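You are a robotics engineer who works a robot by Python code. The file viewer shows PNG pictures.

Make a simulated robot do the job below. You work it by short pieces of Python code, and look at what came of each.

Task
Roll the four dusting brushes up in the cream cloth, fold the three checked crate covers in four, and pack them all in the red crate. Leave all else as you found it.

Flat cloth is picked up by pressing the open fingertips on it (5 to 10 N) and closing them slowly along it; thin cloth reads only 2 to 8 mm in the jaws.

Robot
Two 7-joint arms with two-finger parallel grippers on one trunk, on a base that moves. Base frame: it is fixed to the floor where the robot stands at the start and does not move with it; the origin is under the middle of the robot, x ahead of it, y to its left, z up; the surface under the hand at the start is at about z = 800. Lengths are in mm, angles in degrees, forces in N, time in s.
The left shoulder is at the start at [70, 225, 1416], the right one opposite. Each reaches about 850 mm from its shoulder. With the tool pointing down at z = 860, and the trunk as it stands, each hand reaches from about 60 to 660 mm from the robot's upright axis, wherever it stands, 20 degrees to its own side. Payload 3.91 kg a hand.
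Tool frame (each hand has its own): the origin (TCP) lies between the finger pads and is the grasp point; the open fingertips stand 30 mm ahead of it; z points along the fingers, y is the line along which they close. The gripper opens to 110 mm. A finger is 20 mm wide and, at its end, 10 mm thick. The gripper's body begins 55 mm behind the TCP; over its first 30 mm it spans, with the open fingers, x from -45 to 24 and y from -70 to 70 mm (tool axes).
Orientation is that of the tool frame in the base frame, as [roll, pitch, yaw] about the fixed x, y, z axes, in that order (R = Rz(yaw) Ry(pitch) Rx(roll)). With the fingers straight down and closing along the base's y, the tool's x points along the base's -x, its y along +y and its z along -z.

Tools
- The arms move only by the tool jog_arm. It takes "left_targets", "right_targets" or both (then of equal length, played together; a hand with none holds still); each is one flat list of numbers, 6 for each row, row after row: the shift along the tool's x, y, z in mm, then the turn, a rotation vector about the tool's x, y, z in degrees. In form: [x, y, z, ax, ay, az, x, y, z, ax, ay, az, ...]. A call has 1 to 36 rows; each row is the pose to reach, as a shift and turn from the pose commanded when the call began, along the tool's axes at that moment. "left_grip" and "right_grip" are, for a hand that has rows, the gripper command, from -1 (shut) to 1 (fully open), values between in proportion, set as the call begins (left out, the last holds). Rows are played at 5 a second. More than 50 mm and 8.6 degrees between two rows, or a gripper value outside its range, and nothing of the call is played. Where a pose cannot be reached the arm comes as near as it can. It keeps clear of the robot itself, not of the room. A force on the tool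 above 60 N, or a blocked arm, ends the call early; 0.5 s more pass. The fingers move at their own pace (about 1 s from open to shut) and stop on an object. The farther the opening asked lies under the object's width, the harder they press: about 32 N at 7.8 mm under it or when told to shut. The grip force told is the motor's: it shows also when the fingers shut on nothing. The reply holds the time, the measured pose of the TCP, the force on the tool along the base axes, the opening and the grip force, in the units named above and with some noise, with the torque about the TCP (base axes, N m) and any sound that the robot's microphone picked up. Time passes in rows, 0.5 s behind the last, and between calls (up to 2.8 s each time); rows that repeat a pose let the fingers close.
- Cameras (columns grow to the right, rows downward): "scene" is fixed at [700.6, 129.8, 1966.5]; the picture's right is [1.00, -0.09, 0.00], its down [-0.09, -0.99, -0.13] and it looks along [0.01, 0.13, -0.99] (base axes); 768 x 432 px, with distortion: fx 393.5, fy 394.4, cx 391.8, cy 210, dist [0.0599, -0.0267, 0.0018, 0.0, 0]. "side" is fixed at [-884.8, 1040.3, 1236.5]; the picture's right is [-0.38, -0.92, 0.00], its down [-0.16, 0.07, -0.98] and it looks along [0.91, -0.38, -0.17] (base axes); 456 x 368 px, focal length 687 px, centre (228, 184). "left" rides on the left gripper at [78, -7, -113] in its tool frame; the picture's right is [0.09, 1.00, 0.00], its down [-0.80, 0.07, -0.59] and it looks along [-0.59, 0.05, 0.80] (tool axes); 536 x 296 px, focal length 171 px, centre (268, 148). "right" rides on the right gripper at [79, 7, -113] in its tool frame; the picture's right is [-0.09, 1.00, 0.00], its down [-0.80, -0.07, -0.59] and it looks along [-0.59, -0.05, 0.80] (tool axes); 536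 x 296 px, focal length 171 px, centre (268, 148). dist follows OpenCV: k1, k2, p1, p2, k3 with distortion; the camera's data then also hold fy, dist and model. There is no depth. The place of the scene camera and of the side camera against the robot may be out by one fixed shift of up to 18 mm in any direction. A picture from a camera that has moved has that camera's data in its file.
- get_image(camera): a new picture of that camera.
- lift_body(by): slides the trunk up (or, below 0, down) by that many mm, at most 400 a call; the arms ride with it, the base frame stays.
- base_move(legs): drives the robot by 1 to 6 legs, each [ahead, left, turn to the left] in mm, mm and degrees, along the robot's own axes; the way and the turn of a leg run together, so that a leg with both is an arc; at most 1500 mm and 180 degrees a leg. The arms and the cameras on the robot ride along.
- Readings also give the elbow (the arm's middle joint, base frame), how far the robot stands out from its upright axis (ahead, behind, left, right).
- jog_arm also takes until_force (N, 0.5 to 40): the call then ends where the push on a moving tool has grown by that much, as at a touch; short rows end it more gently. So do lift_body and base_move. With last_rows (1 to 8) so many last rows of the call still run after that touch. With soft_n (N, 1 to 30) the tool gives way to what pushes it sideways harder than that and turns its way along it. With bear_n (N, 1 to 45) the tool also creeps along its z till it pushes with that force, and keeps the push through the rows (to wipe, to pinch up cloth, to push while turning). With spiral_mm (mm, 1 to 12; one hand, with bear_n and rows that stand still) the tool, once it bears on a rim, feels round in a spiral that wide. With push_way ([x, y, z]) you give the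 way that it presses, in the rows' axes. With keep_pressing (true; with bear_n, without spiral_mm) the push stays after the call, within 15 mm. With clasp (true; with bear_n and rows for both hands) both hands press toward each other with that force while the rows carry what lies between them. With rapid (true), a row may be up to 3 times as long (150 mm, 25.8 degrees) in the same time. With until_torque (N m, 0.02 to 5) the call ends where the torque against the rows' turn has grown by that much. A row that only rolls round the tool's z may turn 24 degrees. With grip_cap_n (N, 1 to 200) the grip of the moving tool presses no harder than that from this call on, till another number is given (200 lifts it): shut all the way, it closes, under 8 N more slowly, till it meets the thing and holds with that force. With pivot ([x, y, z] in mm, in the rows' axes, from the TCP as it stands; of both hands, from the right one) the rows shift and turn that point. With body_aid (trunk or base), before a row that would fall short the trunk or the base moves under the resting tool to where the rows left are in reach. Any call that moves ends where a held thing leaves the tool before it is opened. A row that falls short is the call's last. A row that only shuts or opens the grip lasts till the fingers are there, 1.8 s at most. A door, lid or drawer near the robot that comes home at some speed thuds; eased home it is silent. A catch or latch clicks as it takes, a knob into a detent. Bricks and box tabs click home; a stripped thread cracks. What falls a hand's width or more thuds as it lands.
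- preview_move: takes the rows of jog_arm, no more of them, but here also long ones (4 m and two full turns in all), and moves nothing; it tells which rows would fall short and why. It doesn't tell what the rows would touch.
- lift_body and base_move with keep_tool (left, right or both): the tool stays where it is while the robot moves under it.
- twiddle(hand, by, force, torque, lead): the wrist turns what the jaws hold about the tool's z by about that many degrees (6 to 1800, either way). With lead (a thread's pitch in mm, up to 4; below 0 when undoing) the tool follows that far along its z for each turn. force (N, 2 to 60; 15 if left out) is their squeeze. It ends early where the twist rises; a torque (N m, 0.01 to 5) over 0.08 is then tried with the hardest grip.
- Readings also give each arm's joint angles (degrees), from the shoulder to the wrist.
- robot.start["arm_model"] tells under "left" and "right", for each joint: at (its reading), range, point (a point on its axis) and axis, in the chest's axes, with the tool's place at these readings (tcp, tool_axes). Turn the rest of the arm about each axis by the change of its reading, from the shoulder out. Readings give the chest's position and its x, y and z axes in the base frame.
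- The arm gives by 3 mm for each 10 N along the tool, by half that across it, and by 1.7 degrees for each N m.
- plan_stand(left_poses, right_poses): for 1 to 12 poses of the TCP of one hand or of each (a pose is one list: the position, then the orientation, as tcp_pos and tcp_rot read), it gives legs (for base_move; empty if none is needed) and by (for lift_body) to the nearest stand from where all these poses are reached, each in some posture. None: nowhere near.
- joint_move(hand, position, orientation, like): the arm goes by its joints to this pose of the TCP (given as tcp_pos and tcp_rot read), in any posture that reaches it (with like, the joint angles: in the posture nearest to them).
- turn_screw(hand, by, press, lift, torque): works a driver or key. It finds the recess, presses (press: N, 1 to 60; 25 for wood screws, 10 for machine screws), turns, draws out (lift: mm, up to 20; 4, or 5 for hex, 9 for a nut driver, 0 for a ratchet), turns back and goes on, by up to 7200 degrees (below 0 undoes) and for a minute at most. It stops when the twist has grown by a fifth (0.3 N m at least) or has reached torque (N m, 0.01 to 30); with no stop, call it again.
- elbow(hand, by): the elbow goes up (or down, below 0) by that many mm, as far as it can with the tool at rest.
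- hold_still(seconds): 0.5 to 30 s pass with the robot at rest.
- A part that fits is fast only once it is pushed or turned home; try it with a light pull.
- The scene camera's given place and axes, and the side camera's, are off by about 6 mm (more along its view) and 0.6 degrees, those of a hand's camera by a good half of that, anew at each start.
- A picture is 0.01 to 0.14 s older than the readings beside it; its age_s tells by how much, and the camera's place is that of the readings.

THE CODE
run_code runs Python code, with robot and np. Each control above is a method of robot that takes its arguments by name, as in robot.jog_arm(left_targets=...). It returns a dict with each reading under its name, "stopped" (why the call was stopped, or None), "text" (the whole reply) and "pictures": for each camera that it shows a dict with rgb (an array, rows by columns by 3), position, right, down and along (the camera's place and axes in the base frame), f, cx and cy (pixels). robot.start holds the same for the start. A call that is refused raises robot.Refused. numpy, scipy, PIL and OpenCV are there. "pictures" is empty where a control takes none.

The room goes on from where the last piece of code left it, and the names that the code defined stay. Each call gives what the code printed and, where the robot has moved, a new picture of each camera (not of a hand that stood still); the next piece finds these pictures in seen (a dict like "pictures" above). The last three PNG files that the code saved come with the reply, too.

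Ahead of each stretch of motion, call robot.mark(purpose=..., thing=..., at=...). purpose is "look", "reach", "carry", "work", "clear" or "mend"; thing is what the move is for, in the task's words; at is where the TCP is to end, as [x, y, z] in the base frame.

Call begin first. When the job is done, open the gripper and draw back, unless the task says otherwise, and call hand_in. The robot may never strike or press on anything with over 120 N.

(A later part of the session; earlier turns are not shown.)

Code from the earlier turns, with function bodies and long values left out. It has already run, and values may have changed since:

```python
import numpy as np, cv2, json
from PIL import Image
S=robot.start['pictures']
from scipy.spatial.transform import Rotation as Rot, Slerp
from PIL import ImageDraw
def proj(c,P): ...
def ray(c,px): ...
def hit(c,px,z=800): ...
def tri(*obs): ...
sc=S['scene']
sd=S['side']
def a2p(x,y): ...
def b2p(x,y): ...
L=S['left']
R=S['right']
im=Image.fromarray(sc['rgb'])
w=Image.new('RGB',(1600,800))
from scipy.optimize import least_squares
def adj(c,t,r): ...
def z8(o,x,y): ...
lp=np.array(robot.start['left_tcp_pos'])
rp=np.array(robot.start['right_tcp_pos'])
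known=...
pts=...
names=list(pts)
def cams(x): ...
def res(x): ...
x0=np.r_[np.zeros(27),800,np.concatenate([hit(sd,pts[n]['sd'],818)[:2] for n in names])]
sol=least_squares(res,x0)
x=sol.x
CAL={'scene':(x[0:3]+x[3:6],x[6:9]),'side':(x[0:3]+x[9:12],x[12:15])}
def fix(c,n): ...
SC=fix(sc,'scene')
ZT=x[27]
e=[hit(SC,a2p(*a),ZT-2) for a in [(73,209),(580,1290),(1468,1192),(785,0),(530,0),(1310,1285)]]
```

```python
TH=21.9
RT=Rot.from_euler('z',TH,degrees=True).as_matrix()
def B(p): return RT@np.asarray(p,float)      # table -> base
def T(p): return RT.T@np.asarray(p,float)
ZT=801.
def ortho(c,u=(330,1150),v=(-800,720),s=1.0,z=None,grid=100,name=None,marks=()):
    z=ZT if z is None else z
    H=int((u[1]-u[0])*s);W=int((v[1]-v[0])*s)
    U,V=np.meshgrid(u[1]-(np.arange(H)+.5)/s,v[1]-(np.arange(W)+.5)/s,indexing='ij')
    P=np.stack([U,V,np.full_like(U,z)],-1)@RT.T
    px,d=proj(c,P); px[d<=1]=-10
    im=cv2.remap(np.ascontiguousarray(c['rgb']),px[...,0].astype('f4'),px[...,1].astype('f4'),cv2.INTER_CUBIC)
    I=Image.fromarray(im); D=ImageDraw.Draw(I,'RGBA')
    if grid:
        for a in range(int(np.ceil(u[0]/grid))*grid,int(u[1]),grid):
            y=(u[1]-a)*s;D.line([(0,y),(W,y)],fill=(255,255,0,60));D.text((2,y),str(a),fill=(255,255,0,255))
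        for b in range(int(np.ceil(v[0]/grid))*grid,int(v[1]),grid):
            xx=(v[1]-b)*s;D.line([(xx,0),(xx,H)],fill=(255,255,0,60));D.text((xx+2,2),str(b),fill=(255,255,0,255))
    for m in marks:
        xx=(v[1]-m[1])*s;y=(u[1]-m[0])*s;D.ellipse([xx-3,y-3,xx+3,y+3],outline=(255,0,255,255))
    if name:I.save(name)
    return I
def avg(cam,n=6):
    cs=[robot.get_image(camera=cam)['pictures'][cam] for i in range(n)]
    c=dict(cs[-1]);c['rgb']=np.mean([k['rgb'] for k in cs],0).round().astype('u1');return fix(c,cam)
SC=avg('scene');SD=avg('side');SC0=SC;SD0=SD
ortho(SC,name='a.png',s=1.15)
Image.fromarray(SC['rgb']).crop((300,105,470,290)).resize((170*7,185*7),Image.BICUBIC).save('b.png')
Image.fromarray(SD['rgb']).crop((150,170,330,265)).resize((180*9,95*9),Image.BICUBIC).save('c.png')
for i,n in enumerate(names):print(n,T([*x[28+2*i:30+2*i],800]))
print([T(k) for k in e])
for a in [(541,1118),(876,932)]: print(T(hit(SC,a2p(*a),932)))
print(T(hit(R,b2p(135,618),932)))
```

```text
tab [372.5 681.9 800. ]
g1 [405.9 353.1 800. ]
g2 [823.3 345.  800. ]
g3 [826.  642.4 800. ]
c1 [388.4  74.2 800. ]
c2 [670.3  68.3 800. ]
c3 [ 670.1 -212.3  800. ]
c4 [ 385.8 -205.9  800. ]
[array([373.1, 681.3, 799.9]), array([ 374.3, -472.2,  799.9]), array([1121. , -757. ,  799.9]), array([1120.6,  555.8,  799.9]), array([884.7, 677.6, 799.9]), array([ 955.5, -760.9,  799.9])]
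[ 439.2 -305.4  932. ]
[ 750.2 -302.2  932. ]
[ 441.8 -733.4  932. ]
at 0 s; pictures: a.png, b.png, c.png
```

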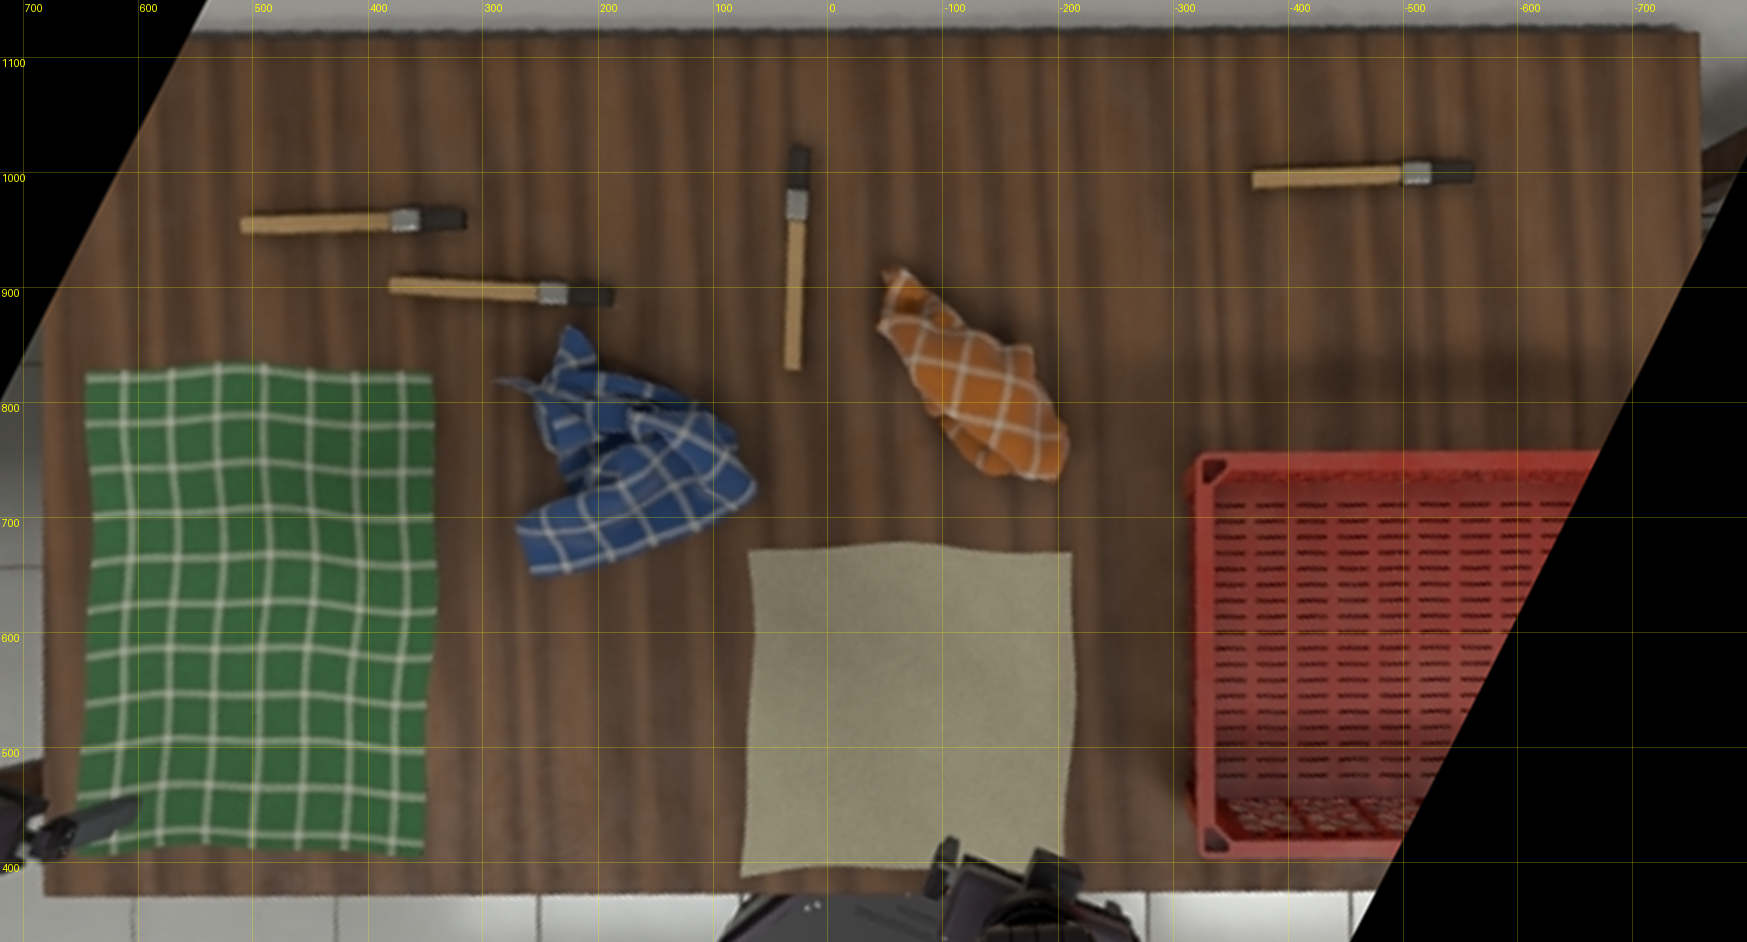

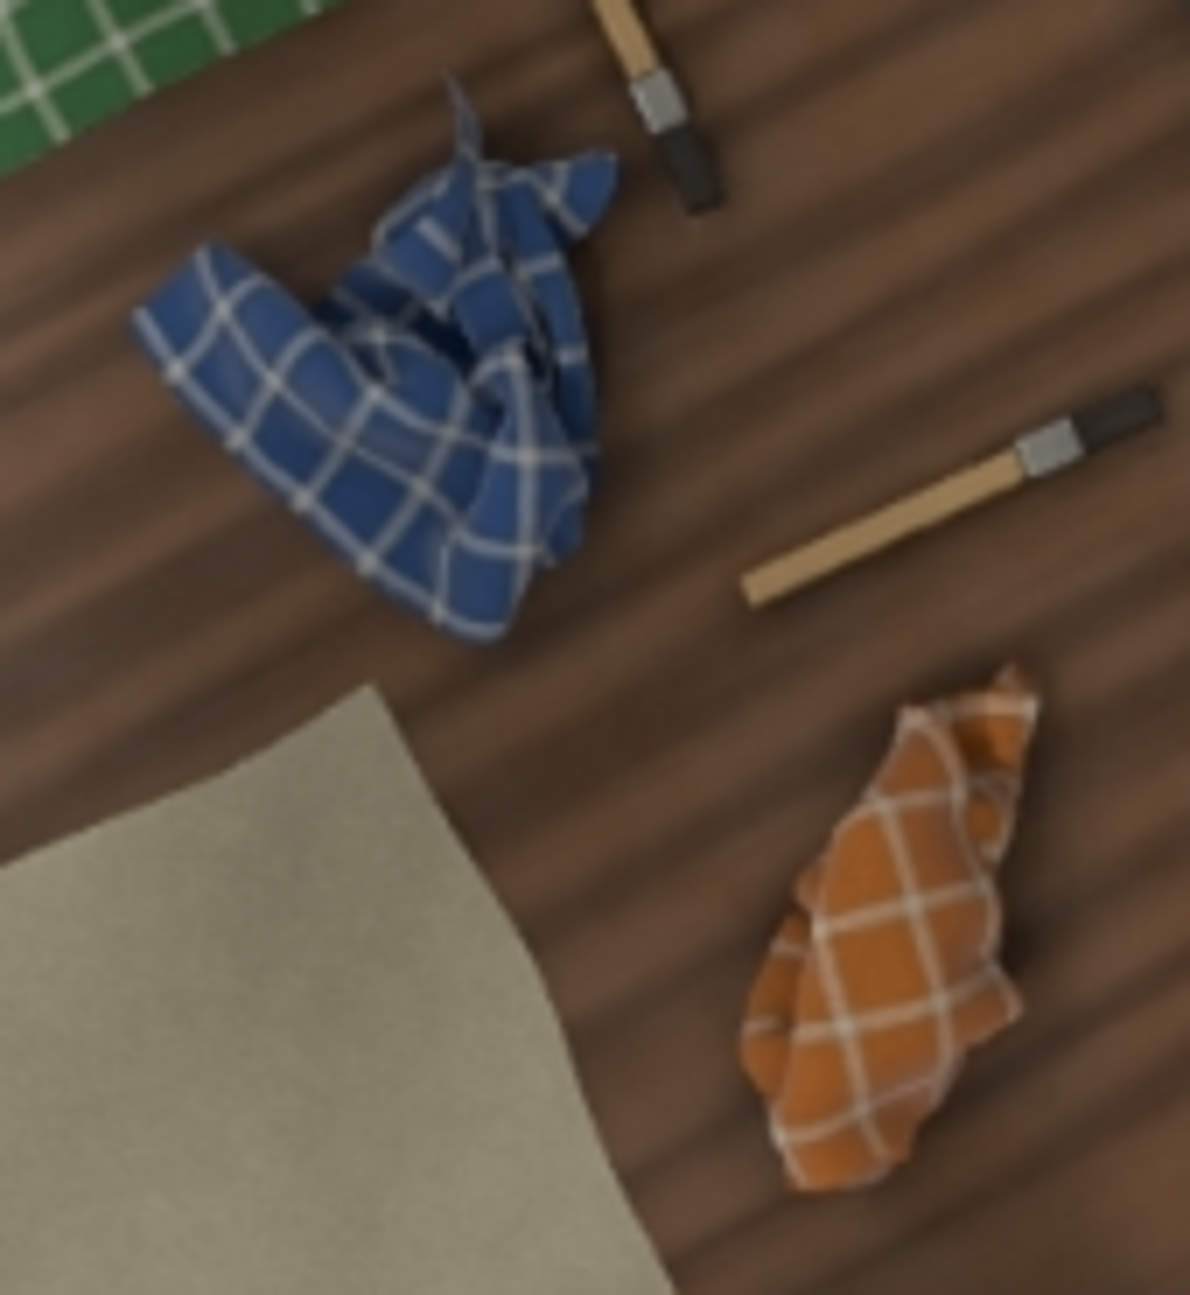

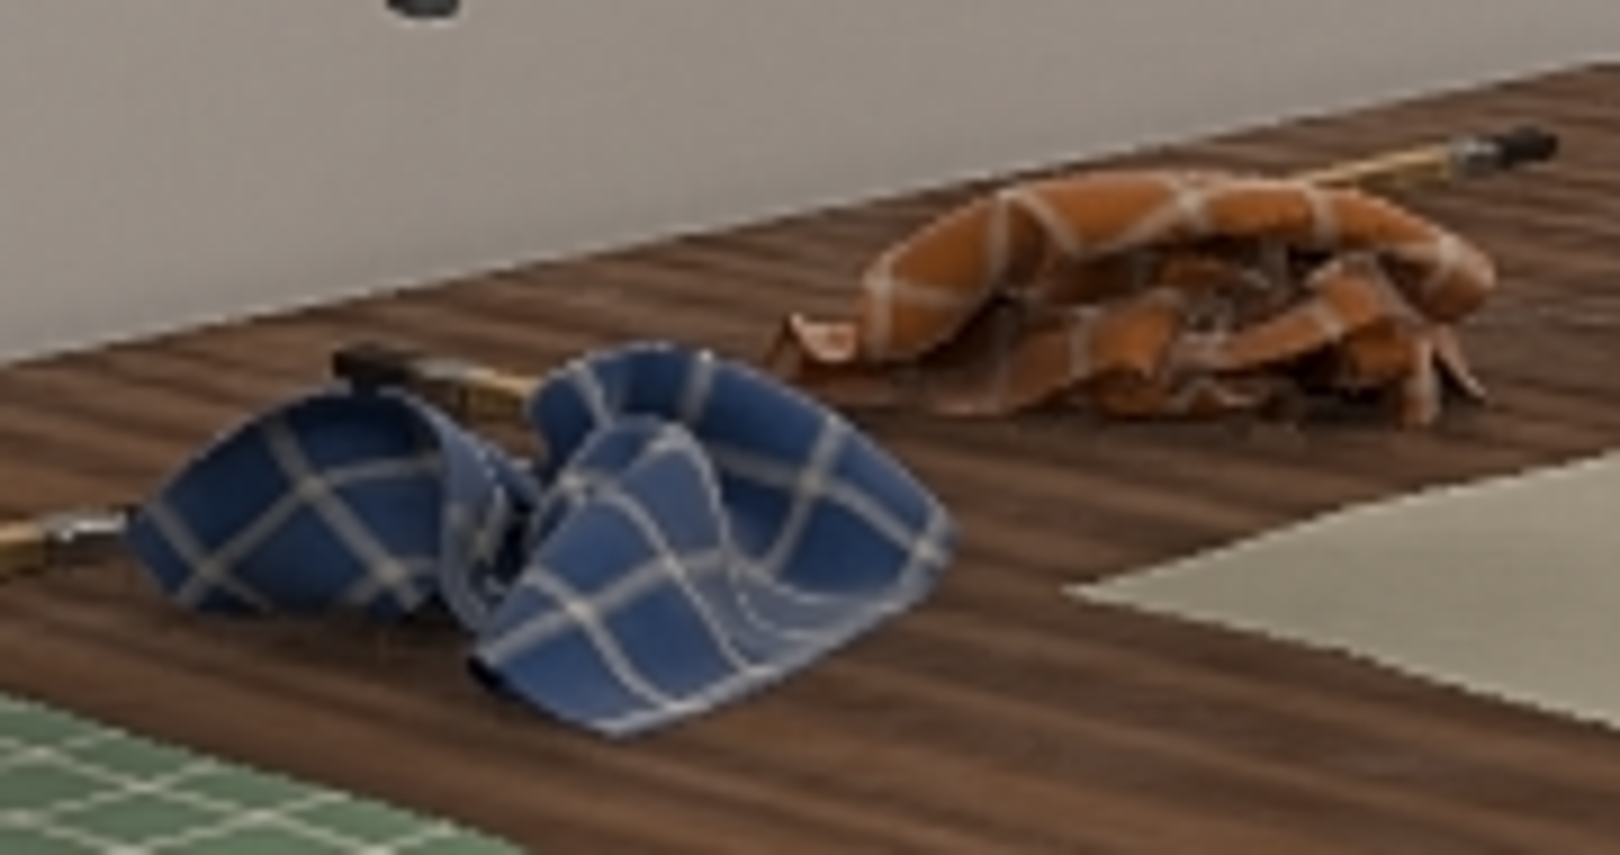

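```python
for z in (150,200,250,300): print(z,hit(SC,(213,293),z),hit(SC,(213,335),z),hit(SC,(250,250),z),hit(SC,(168,295),z))
for z in (1200,1300,1400,1500): print(z,hit(SC,(63,315),z),hit(SC,(66,380),z),hit(SC,(0,290),z))
def hit_plane(c,px,axis,val):
    o,d=ray(c,px);o=T(o);d=T(d);return o+d*(val-o[axis])/d[axis]
print('legs',hit_plane(SD,b2p(985,900),1,-700),hit_plane(SD,b2p(1000,985),1,-700),hit_plane(SD,b2p(1360,1100),1,-700),hit_plane(SD,b2p(440,1100),1,640))
print('underside',hit_plane(SD,b2p(430,1062),1,681))
g=(255*(SD['rgb']/255.)**.55).astype('u1')
Image.fromarray(g).crop((0,220,456,368)).resize((456*4,148*4),Image.BICUBIC).save('a.png')
g=(255*(SC['rgb']/255.)**.55).astype('u1')
Image.fromarray(g).crop((0,0,400,432)).resize((400*3,432*3),Image.BICUBIC).save('b.png')
AM=robot.start['arm_model']
def fk(h,q,full=False):
    m=AM[h];M=np.eye(3);t=np.zeros(3);pts=[];axs=[]
    for i in range(7):
        a=np.array(m['axis'][i]);a/=np.linalg.norm(a);p=np.array(m['point'][i])
        pts.append(M@p+t);axs.append(M@a)
        Ri=Rot.from_rotvec(a*np.radians(q[i]-m['at'][i])).as_matrix()
        t=t+M@(p-Ri@p);M=M@Ri
    P=M@np.array(m['tcp'])+t;Q=M@np.array(m['tool_axes']).T
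    return (P,Q,np.array(pts),np.array(axs)) if full else (P,Q)
for h in AM:
    P,Q,pts,axs=fk(h,[0,0,0,0,0,0,0],True);print(h,P,pts,axs,Q,sep='\n')
```

```text
150 [-107.3   75.7  150. ] [-111.1 -102.6  150. ] [ 61.  248.4 150. ] [-301.4   87.4  150. ]
200 [-84.8  77.1 200. ] [-88.5 -96.3 200. ] [ 78.8 245.  200. ] [-273.5   88.4  200. ]
250 [-62.3  78.4 250. ] [-65.9 -90.  250. ] [ 96.6 241.5 250. ] [-245.6   89.4  250. ]
300 [-39.9  79.8 300. ] [-43.4 -83.6 300. ] [114.4 238.  300. ] [-217.7   90.5  300. ]
1200 [  99.9   93.1 1200. ] [ 108.2  -18.8 1200. ] [ -12.7  148.7 1200. ]
1300 [ 180.4   97.3 1300. ] [ 187.6    0.4 1300. ] [  82.9  145.4 1300. ]
1400 [ 261.   101.5 1400. ] [ 267.1   19.6 1400. ] [ 178.6  142.2 1400. ]
1500 [ 341.5  105.7 1500. ] [ 346.5   38.8 1500. ] [ 274.3  138.9 1500. ]
legs [1058.8 -700.   346.1] [1032.3 -700.   241.7] [ 549.6 -700.   247.9] [420.8 640.  726. ]
underside [374.6 681.  775.5]
left
[  68.2  223.3 -849.1]
[[  65.8  150.9    0.8]
 [  65.8  220.9    1. ]
 [  66.1  221.2  -89.1]
 [  86.6  221.8 -299. ]
 [  67.5  222.6 -584.1]
 [  67.7  222.8 -659.1]
 [  67.8  223.  -714.1]]
[[ 0. -1. -0.]
 [ 1.  0.  0.]
 [-0. -0.  1.]
 [ 0. -1. -0.]
 [ 1.  0.  0.]
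 [ 0. -1. -0.]
 [-0. -0.  1.]]
[[-1. -0.  0.]
 [ 0.  1.  0.]
 [-0.  0. -1.]]
right
[  68.4 -226.7 -850.2]
[[  65.8 -159.1   -0.1]
 [  65.8 -229.1   -0.3]
 [  66.1 -228.8  -90.2]
 [  86.7 -228.2 -300.2]
 [  67.6 -227.5 -585.3]
 [  67.8 -227.2 -660.2]
 [  68.  -227.1 -715.2]]
[[ 0. -1. -0.]
 [-1.  0. -0.]
 [ 0.  0. -1.]
 [ 0. -1. -0.]
 [-1. -0. -0.]
 [ 0. -1. -0.]
 [ 0.  0. -1.]]
[[-1. -0.  0.]
 [-0.  1.  0.]
 [-0.  0. -1.]]
at 0 s; pictures: a.png, b.png
```

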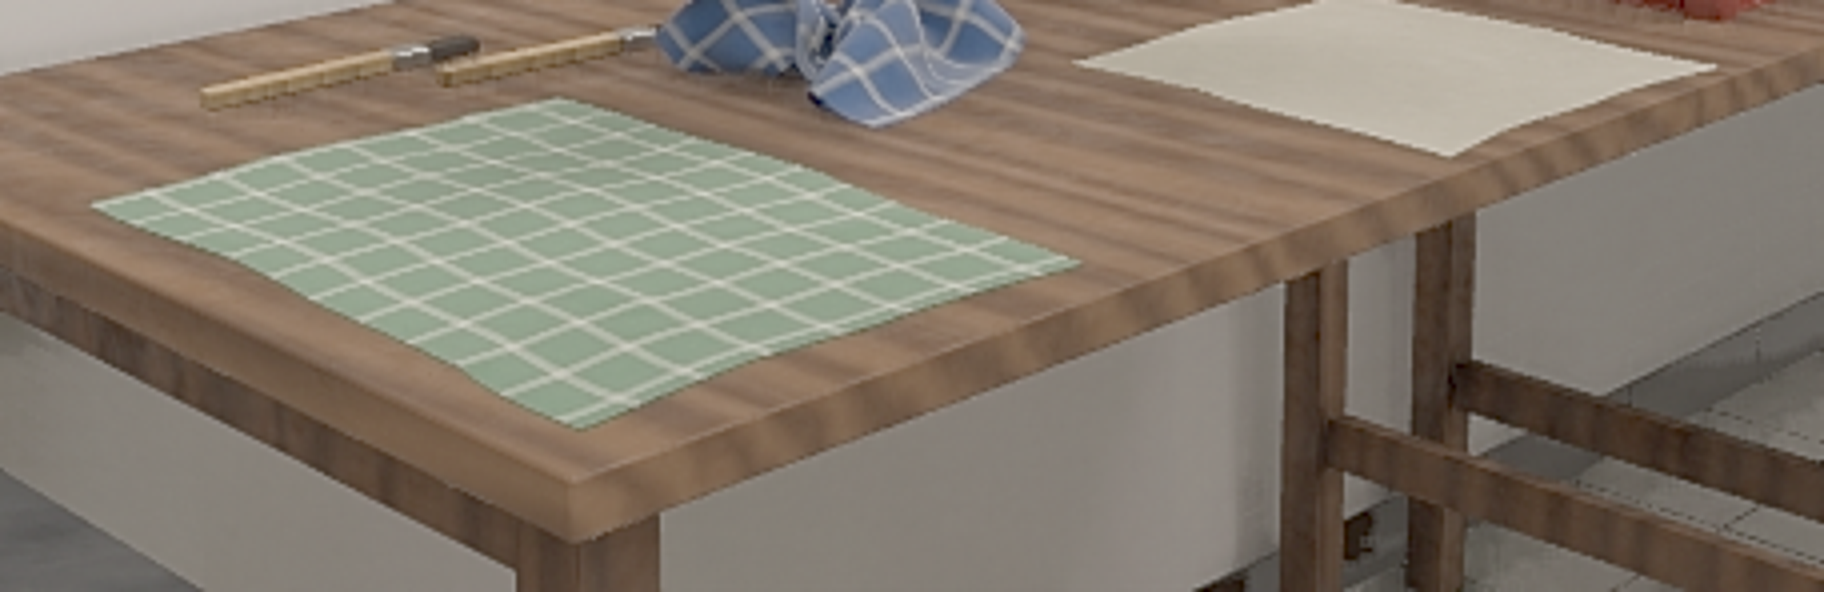

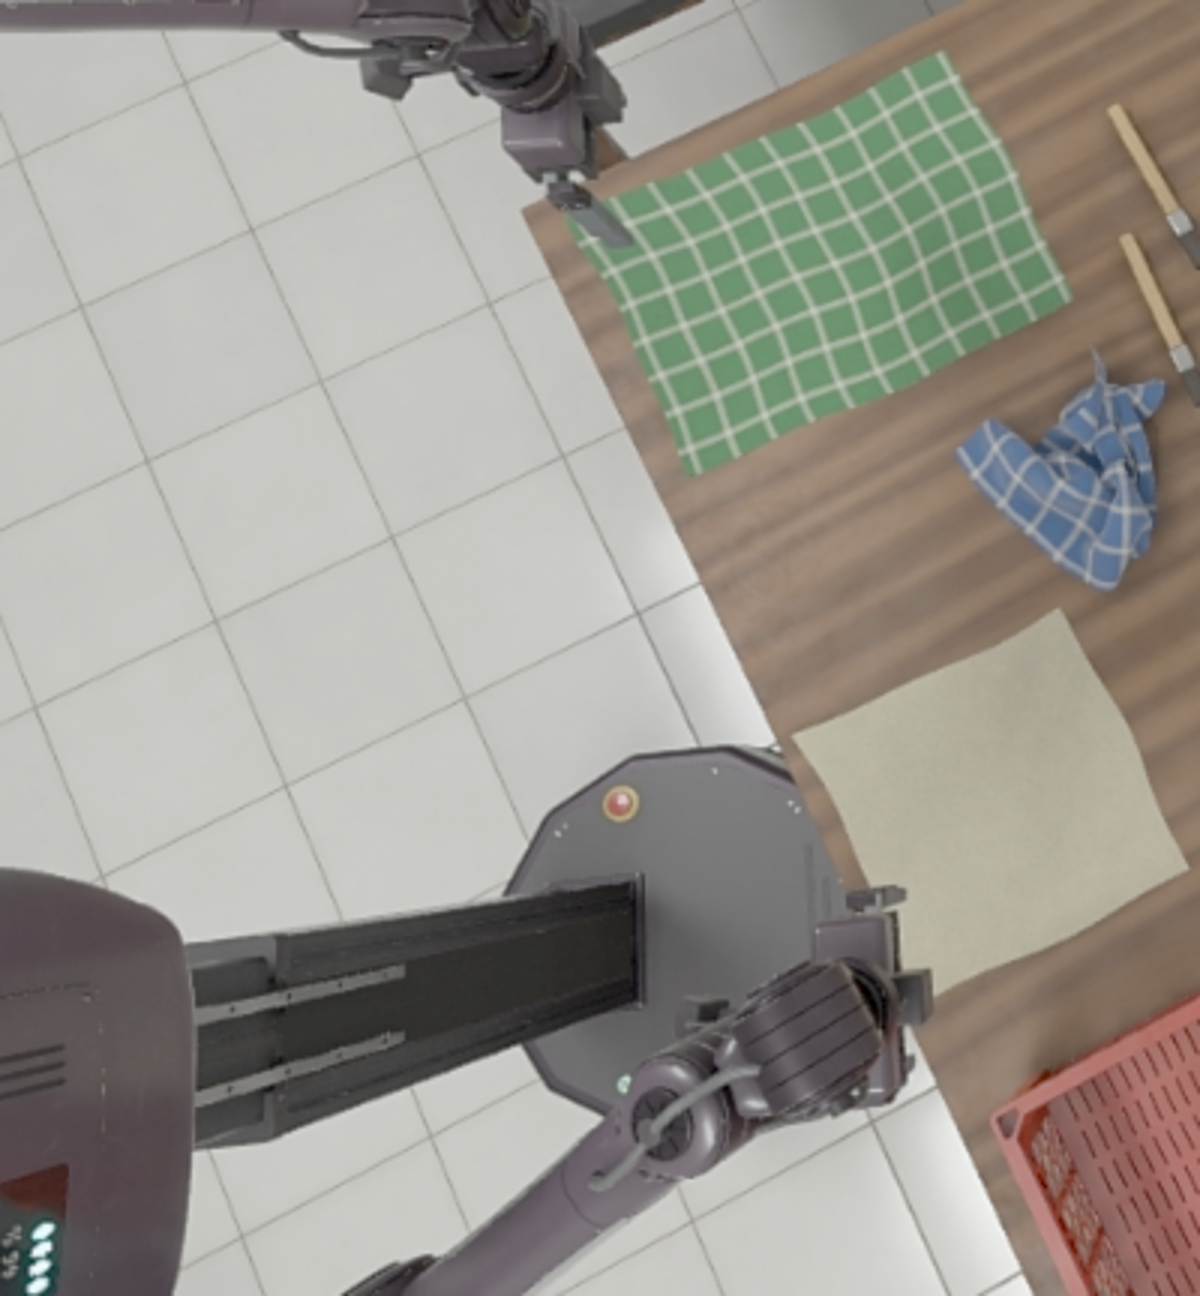

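```python
from scipy.interpolate import PchipInterpolator, CubicHermiteSpline
st=robot.start
R0=np.diag([-1.,1,-1])
def ori(psi=0,tu=0,tv=0):
    # psi: yaw in table frame; tu>0: fingers lean to point toward +u; tv>0: fingers point toward +v
    return Rot.from_euler('y',-tu,degrees=True).as_matrix()@Rot.from_euler('x',tv,degrees=True).as_matrix()@Rot.from_euler('z',psi,degrees=True).as_matrix()@R0
def pose(h,s=None):
    s=s or st
    return T(s[h+'_tcp_pos']),RT.T@Rot.from_euler('xyz',s[h+'_tcp_rot'],degrees=True).as_matrix()
def tip(h):
    p,Q=pose(h);return p+30*Q[:,2]
def W(t,Q): return (np.asarray(t,float)-30*Q[:,2],Q)     # waypoint given by fingertip centre
def rpy(Q): return list(Rot.from_matrix(RT@Q).as_euler('xyz',degrees=True))
def show(r=None):
    r=r or st
    for h in ('left','right'):
        p,Q=pose(h,r)
        print(h,'tip',p+30*Q[:,2],'z',np.round(Q[:,2]*100).astype(int),'x',np.round(Q[:,0]*100).astype(int),'w',r[h+'_grip_width'],'gf',r[h+'_grasp_force'],'F',T(r[h+'_wrist_force']),'q',np.round(r[h+'_joint angles']).astype(int),'elb',T(r[h+'_elbow']).round())
    b=r['robot x, y, heading'];print('t',r['t'],'base',T([b[0],b[1],0])[:2],round(b[2]-TH,1),'chest z',r['chest position'][2],'stopped',r['stopped'])
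    ex=[l for l in r['text'].split('\n') if not any(l.startswith(k) for k in ('t:','left_','right_','trunk travel','robot x','stands out','chest '))]
    if ex: print(ex)
def upd(r,quiet=False):
    global st; st=r
    if not quiet: show(r)
    return r
def mkrows(wps,speed=200,wsp=32,durs=None,hold=0,maxrows=36):
    # wps: {hand:[(p,Q),...]} same count; returns {hand:rows}
    K={}
    for h,w in wps.items():
        p0,Q0=pose(h)
        K[h]=np.array([np.zeros(6)]+[np.r_[p-p0,Rot.from_matrix(Q0.T@Q).as_rotvec(degrees=True)] for p,Q in w])
    n=len(next(iter(K.values())))-1
    sp=np.broadcast_to(speed,(n,)).astype(float)
    if durs is None:
        d=np.max([np.maximum(np.linalg.norm(np.diff(k[:,:3],axis=0),axis=1)/sp,np.linalg.norm(np.diff(k[:,3:],axis=0),axis=1)/wsp) for k in K.values()],0)
        d=np.maximum(d,.15); d[0]+=.12; d[-1]+=.15
    else: d=np.array(durs,float)
    t=np.r_[0,np.cumsum(d)]; N=int(np.ceil(t[-1]*5))
    while True:
        out={};ok=True
        for h,k in K.items():
            dy=PchipInterpolator(t,k).derivative()(t)
            dy[0]=.5*(k[1]-k[0])/d[0];dy[-1]=.3*(k[-1]-k[-2])/d[-1]
            y=CubicHermiteSpline(t,k,dy)(np.linspace(0,t[-1],N+1))
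            rr=Rot.from_rotvec(y[:,3:],degrees=True)
            if np.linalg.norm(np.diff(y[:,:3],axis=0),axis=1).max()>49 or np.degrees((rr[:-1].inv()*rr[1:]).magnitude()).max()>8.4: ok=False
            y=y[1:].copy();y[:,:3]=y[:,:3]@pose(h)[1]
            out[h]=np.vstack([y]+[y[-1:]]*hold)
        if ok:break
        N+=1
    assert N+hold<=maxrows,('too many rows',N)
    return out
def flat(rows): return {h+'_targets':[float(round(a,2)) for a in r.ravel()] for h,r in rows.items()}
def g(w): return float(np.clip(w/55-1,-1,1))
def prev(left=None,right=None,**k):
    rows=mkrows({h:w for h,w in (('left',left),('right',right)) if w},**k)
    r=robot.preview_move(**flat(rows));print(len(next(iter(rows.values()))),'rows:',r['text']);return r
def go(left=None,right=None,lg=None,rg=None,speed=200,wsp=32,durs=None,hold=0,quiet=False,**k):
    rows=mkrows({h:w for h,w in (('left',left),('right',right)) if w},speed,wsp,durs,hold)
    a=flat(rows)
    if lg is not None:a['left_grip']=g(lg)
    if rg is not None:a['right_grip']=g(rg)
    return upd(robot.jog_arm(**a,**k),quiet)
def grip(lg=None,rg=None,n=1,quiet=False,**k):
    a={}
    if lg is not None:a.update(left_targets=[0.]*6*n,left_grip=g(lg))
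    if rg is not None:a.update(right_targets=[0.]*6*n,right_grip=g(rg))
    return upd(robot.jog_arm(**a,**k),quiet)
def mark(p,thing,at): robot.mark(purpose=p,thing=thing,at=[float(round(a,1)) for a in B(at)])
def leg(u,v,hd=0):
    b=st['robot x, y, heading'];d=B([u,v,0])[:2]-b[:2];th=np.radians(TH+hd-b[2]);a=np.radians(b[2])+th/2
    k=np.sinc(th/2/np.pi)
    return [float((np.cos(a)*d[0]+np.sin(a)*d[1])/k),float((-np.sin(a)*d[0]+np.cos(a)*d[1])/k),float(np.degrees(th))]
def ik(h,p,Q,base,q0,zc):
    # base=(u,v,heading rel. table)
    C=Rot.from_euler('z',base[2],degrees=True).as_matrix();o=np.array([base[0],base[1],zc])+C@[4,2,0]
    pc=C.T@(p-o);Qc=C.T@Q;rg=np.array(AM[h]['range'])
    def f(q):
        P,M=fk(h,q);return np.r_[P-pc,Rot.from_matrix(M@Qc.T).as_rotvec(degrees=True)*5,(q-q0)*.02]
    s=least_squares(f,np.clip(q0,rg[:,0]+3,rg[:,1]-3),bounds=(rg[:,0]+2,rg[:,1]-2))
    el=C@fk(h,s.x,True)[2][3]+o
    return s.x,round(float(np.linalg.norm(s.fun[:6])),1),el
print(ori(0,30)[:,2],ori(0,0,30)[:,2],ori(-90)[:,0])
for h,t,ps in [('left',(957,400,804),-90),('left',(897,270,804),-90),('right',(997,-480,804),90),('right',(940,28,804),0)]:
    print(h,t,ik(h,*W(t,ori(ps)),(360,-100,0),np.array([30,50,-30,70,0,-30,0.]),1250))
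print(leg(360,-100))
print(robot.plan_stand(left_poses=[list(B((957,400,834)))+rpy(ori(-90))],right_poses=[list(B((997,-480,834)))+rpy(ori(90)),list(B((940,28,834)))+rpy(ori(0))])['text'])
ortho(SC,(850,1050),(150,550),4,z=813,grid=50,name='a.png');ortho(SC,(800,1050),(-50,100),4,z=813,grid=50,name='b.png');ortho(SC,(950,1050),(-600,-340),4,z=813,grid=50,name='c.png')
```

```text
[ 0.5  0.  -0.9] [ 0.   0.5 -0.9] [-0.  1.  0.]
left (957, 400, 804) (array([  76.5,   26.1, -145. ,   14.1,  -49. ,   51.3,   14.8]), 0.4, array([ 693.1,  245. , 1172. ]))
left (897, 270, 804) (array([ 56.4,  46. , -60.3,  60.4, -82. , -21.4,   6.9]), 0.0, array([ 619.6,  327. , 1138. ]))
right (997, -480, 804) (array([ 59.8,  21.1,  -7.6,  17.3, -55.6, -69.4, -50.9]), 0.0, array([ 682.8, -432.3, 1125.9]))
right (940, 28, 804) (array([ 52.1, -21. , -27.1,  28.1, -42.9, -75.7,  75.1]), 26.8, array([ 659.6, -210.6, 1094.8]))
[373.6854805350469, -32.135927764258646, 21.9]
legs: [[375.0, 75.0, 0.0], [0.0, 0.0, 30.0]]
by: -400.0
at 0 s; pictures: scene, side, a.png, b.png, c.png
```

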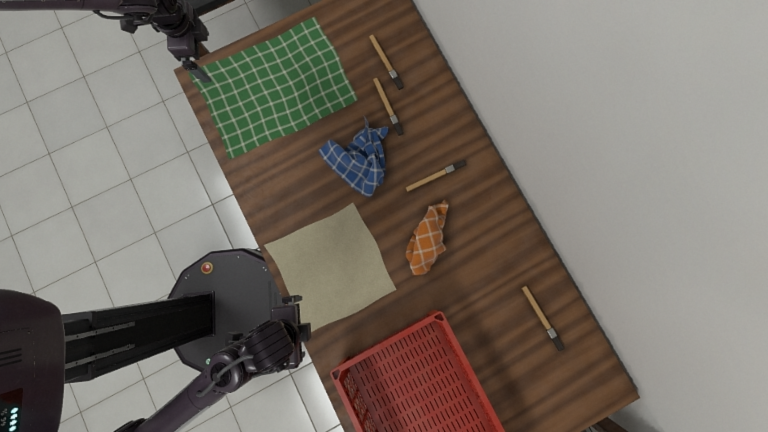

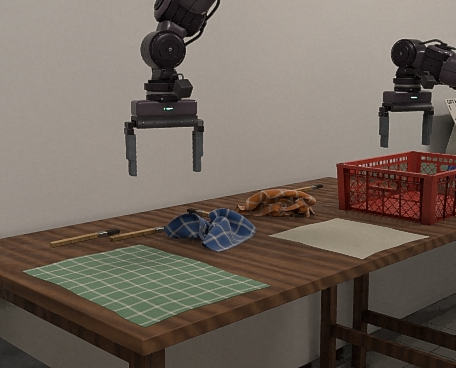

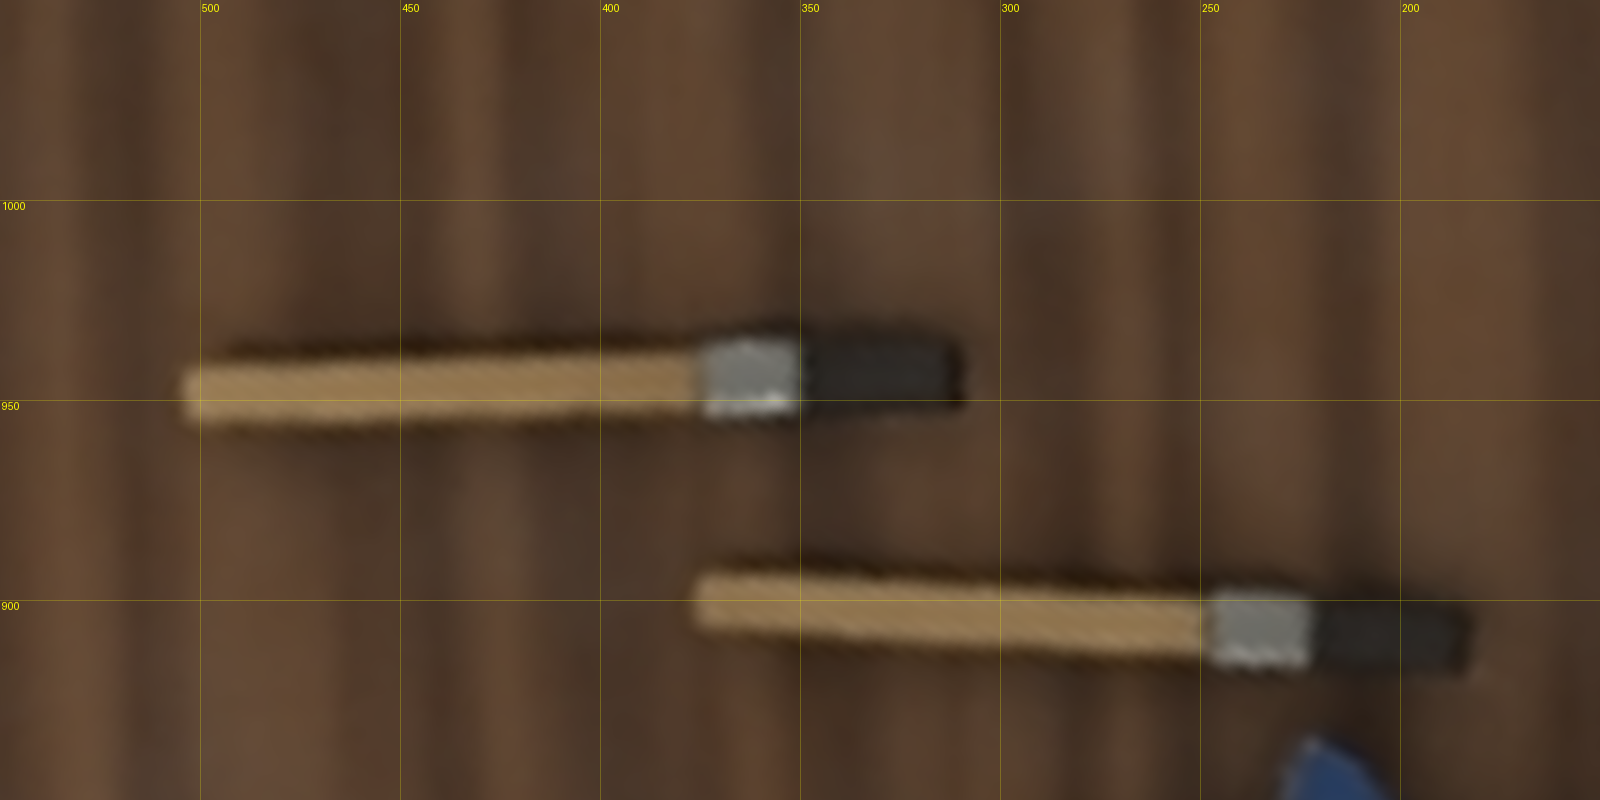

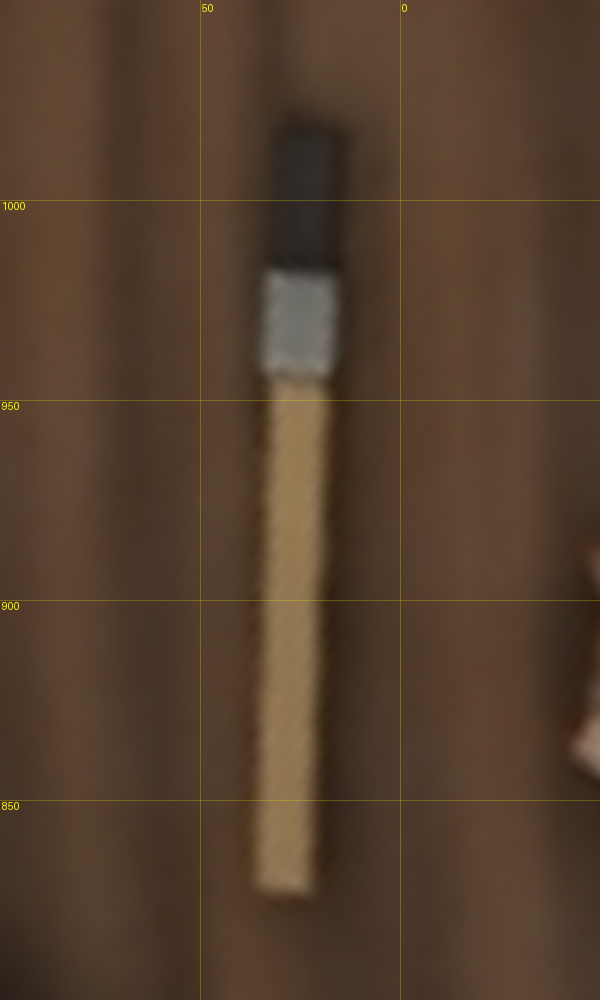

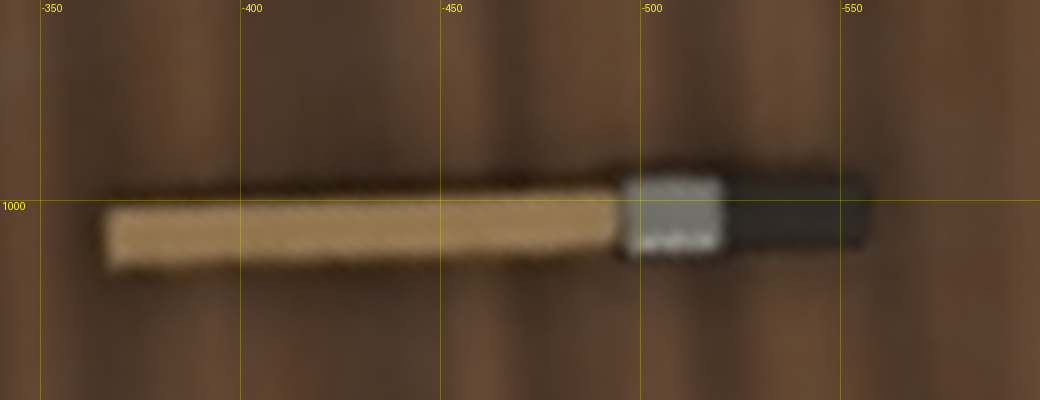

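```python
def ikm(h,p,Q,base,zc):
    best=None
    for q0 in ([60,30,-40,50,-30,-50,0],[70,20,-90,50,-60,0,0],[60,10,0,40,0,-80,0]):
        r=ik(h,p,Q,base,np.array(q0,float),zc)
        if best is None or r[1]<best[1]-.3:best=r
    return best
tg=[('left',(954,395,804),-88),('left',(894,267,804),-93),('right',(994,-474,804),92),('right',(925,25,818),-2)]
for base in [(360,-50,0),(360,-60,8),(350,-80,15),(340,-60,15),(330,-50,20)]:
  for zc in (1250,1180):
    print(base,zc)
    for h,t,ps in tg:
        q,e,el=ikm(h,*W(t,ori(ps)),base,zc);print('   ',h,q.round(),e,el.round())
```

```text
(360, -50, 0) 1250
    left [ 63.  31. -29.  14. -72. -48. -35.] 0.0 [ 673.  317. 1149.]
    left [  26.   -1.   29.   74.  -61. -105.  -58.] 0.0 [579. 180. 990.]
    right [ 64.  24.  -8.   9. -48. -67. -65.] 0.0 [ 687. -395. 1147.]
    right [ 38. -21. -24.  49.  -2. -92.  35.] 0.0 [ 618. -163. 1044.]
(360, -50, 0) 1180
    left [ 56.  27.  14.  30. -82. -87. -36.] 0.1 [ 661.  312. 1049.]
    left [  25.   -2.   23.   88.  -30. -113.  -85.] 0.0 [573. 169. 917.]
    right [ 73.  26. -16.   7. -69. -65. -45.] 0.0 [ 695. -403. 1117.]
    right [ 66. -20. -23.  21. -82. -77. 111.] 0.2 [ 693. -168. 1083.]
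(360, -60, 8) 1250
    left [ 64.  18.  -8.   9. -45. -68. -66.] 0.0 [ 649.  299. 1146.]
    left [ 38.   3.  17.  54. -82. -98. -34.] 0.0 [ 593.  219. 1027.]
    right [ 62.  36. -29.  14. -72. -46. -36.] 0.0 [ 711. -408. 1150.]
    right [ 33. -14. -21.  60.   1. -96.  34.] 0.0 [ 623. -170. 1019.]
(360, -60, 8) 1180
    left [ 72.  21. -15.   8. -67. -67. -46.] 0.0 [ 657.  309. 1115.]
    left [  33.   -7.   22.   76.  -48. -113.  -70.] 0.0 [579. 169. 941.]
    right [ 54.  31.  19.  30. -82. -89. -38.] 0.1 [ 698. -402. 1046.]
    right [  36.  -15.  -22.   68.    4. -106.   32.] 0.0 [ 631. -167.  957.]
(350, -80, 15) 1250
    left [  66.    6.    3.    7.   -0.  -72. -110.] 16.4 [ 622.  260. 1150.]
    left [ 61.  13. -43.  31. -80. -47. -16.] 0.0 [ 603.  274. 1122.]
    right [ 56.  46. -35.  26. -79. -35. -21.] 0.0 [ 711. -434. 1141.]
    right [ 32. -10. -17.  63.   3. -97.  34.] 0.0 [ 628. -177. 1012.]
(350, -80, 15) 1180
    left [  72.    8.    1.    8.  -10.  -80. -101.] 0.3 [ 627.  269. 1107.]
    left [  44.   -6.   17.   57.  -61. -108.  -57.] 0.0 [579. 188. 978.]
    right [  46.   27.   45.   43.  -82. -107.  -44.] 0.1 [ 707. -372. 1009.]
    right [  35.  -10.  -18.   71.    6. -107.   32.] 0.0 [ 638. -174.  950.]
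(340, -60, 15) 1250
    left [  66.    5.    2.    7.   -0.  -72. -108.] 18.1 [ 616.  271. 1150.]
    left [ 62.   9. -41.  27. -79. -49. -18.] 0.0 [ 602.  278. 1125.]
    right [ 61.  43. -28.  12. -73. -43. -36.] 0.0 [ 716. -399. 1154.]
    right [ 32.  -9. -15.  64.   2. -98.  32.] 0.0 [ 620. -165. 1010.]
(340, -60, 15) 1180
    left [  72.    5.    1.    7.   -3.  -79. -106.] 1.2 [ 623.  275. 1109.]
    left [  46.   -6.   15.   53.  -65. -107.  -51.] 0.0 [577. 207. 987.]
    right [ 51.  38.  25.  30. -82. -89. -39.] 0.1 [ 700. -395. 1046.]
    right [  35.   -9.  -16.   72.    6. -108.   30.] 0.0 [ 630. -162.  948.]
(330, -50, 20) 1250
    left [  67.   -1.   -0.    7.   -0.  -70. -106.] 38.5 [ 589.  273. 1152.]
    left [ 64.  -2. -27.  15. -62. -63. -39.] 0.0 [ 586.  260. 1135.]
    right [ 59.  49. -24.  10. -72. -43. -40.] 0.0 [ 722. -383. 1159.]
    right [ 29.  -5. -10.  70.   3. -99.  30.] 0.0 [ 616. -156.  999.]
(330, -50, 20) 1180
    left [  73.   -2.   -0.    7.   -0.  -77. -106.] 21.9 [ 597.  276. 1111.]
    left [ 72.  -1. -34.  15. -81. -58. -21.] 0.0 [ 598.  266. 1105.]
    right [ 48.  45.  27.  28. -82. -85. -40.] 0.1 [ 703. -387. 1054.]
    right [  32.   -4.  -11.   77.    7. -110.   28.] 0.0 [ 629. -154.  937.]
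at 0 s; pictures: none, as the robot has not moved
```

```python
mark('reach','dusting brushes',(836,-20,1052))
upd(robot.base_move(legs=[leg(362,-60,4)]))
print(st['text'])
```

```text
left tip [ 582.6  634.3 1025.7] z [   0    0 -100] x [-100   -9    0] w 110.0 gf 0.1 F [ 2.5 -0.2  0.2] q [-13 110 -39  81 -40  27  88] elb [ 417.  461. 1501.]
right tip [ 824.3   -8.3 1023.4] z [   0    0 -100] x [-100   -9    0] w 110.0 gf 0.1 F [ 1.5  0.4 -1. ] q [  18   -8  -32   91    8 -110   25] elb [ 546. -216. 1139.]
t 3.0 base [355.7 -57.3] 4.7 chest z 1415.6 stopped None
t: 3.0
left_tcp_pos: [303.9, 805.9, 1055.7]
left_tcp_rot: [-179.9, 0.0, -153.1]
left_wrist_force: [2.4, 0.7, 0.2]
left_torque: [-0.09, 0.45, 0.25]
left_grip_width: 110.0
left_grasp_force: 0.1
left_joint angles: [-13.3, 110.1, -38.6, 80.6, -39.6, 26.9, 88.5]
left_elbow: [215.0, 583.0, 1500.9]
right_tcp_pos: [767.9, 299.8, 1053.4]
right_tcp_rot: [-179.9, -0.1, -153.1]
right_wrist_force: [1.3, 0.9, -1.0]
right_torque: [-0.2, 0.22, -0.13]
right_grip_width: 110.0
right_grasp_force: 0.1
right_joint angles: [17.6, -7.8, -31.5, 91.1, 8.0, -110.3, 24.8]
right_elbow: [587.0, 3.0, 1139.0]
trunk travel left (down, up): [-911.0, 29.0]
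robot x, y, heading: [351.4, 79.5, 26.6]
stands out: [520.0, 260.0, 740.0, 280.0]
chest position: [352.0, 83.2, 1415.6]
chest axes: [[0.8916, 0.4528, -0.0016], [-0.4528, 0.8916, -0.0026], [0.0003, 0.003, 1.0]]
at 3 s; pictures: scene, right, left, side
```

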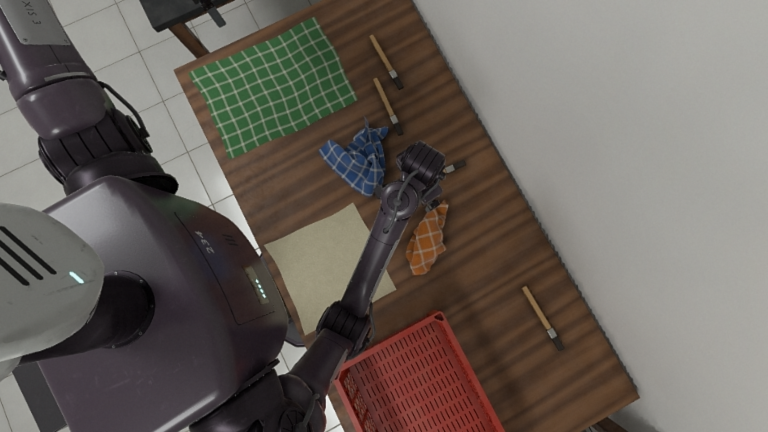

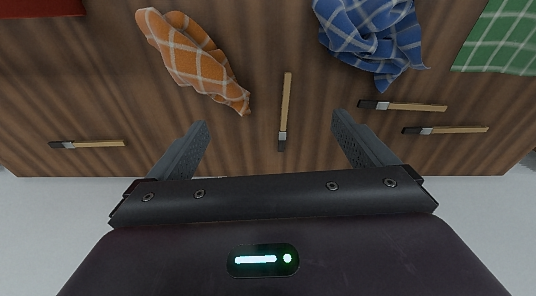

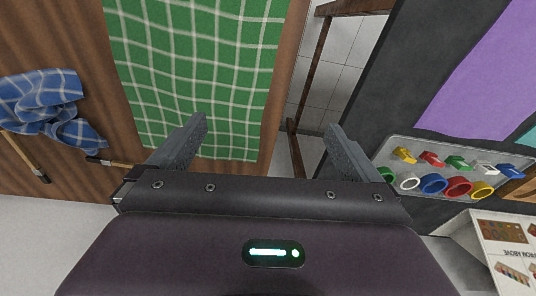

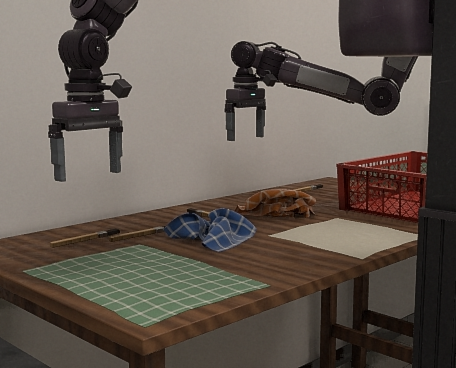

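```python
R1=avg('right');L1=avg('left')
Image.fromarray(R1['rgb']).crop((120,0,460,150)).resize((340*5,150*5),Image.BICUBIC).save('a.png')
ortho(R1,(750,1050),(-600,550),1.5,z=813,grid=50,name='b.png')
r=prev(left=[W((954,395,1100),ori(-88))],right=[W((994,-470,1100),ori(92))],speed=300,wsp=40)
print(r.keys())
```

```text
15 rows: every row is in reach
dict_keys(['stopped', 'text', 'every row is in reach', 'pictures'])
at 3 s; pictures: scene, side, a.png, b.png
```

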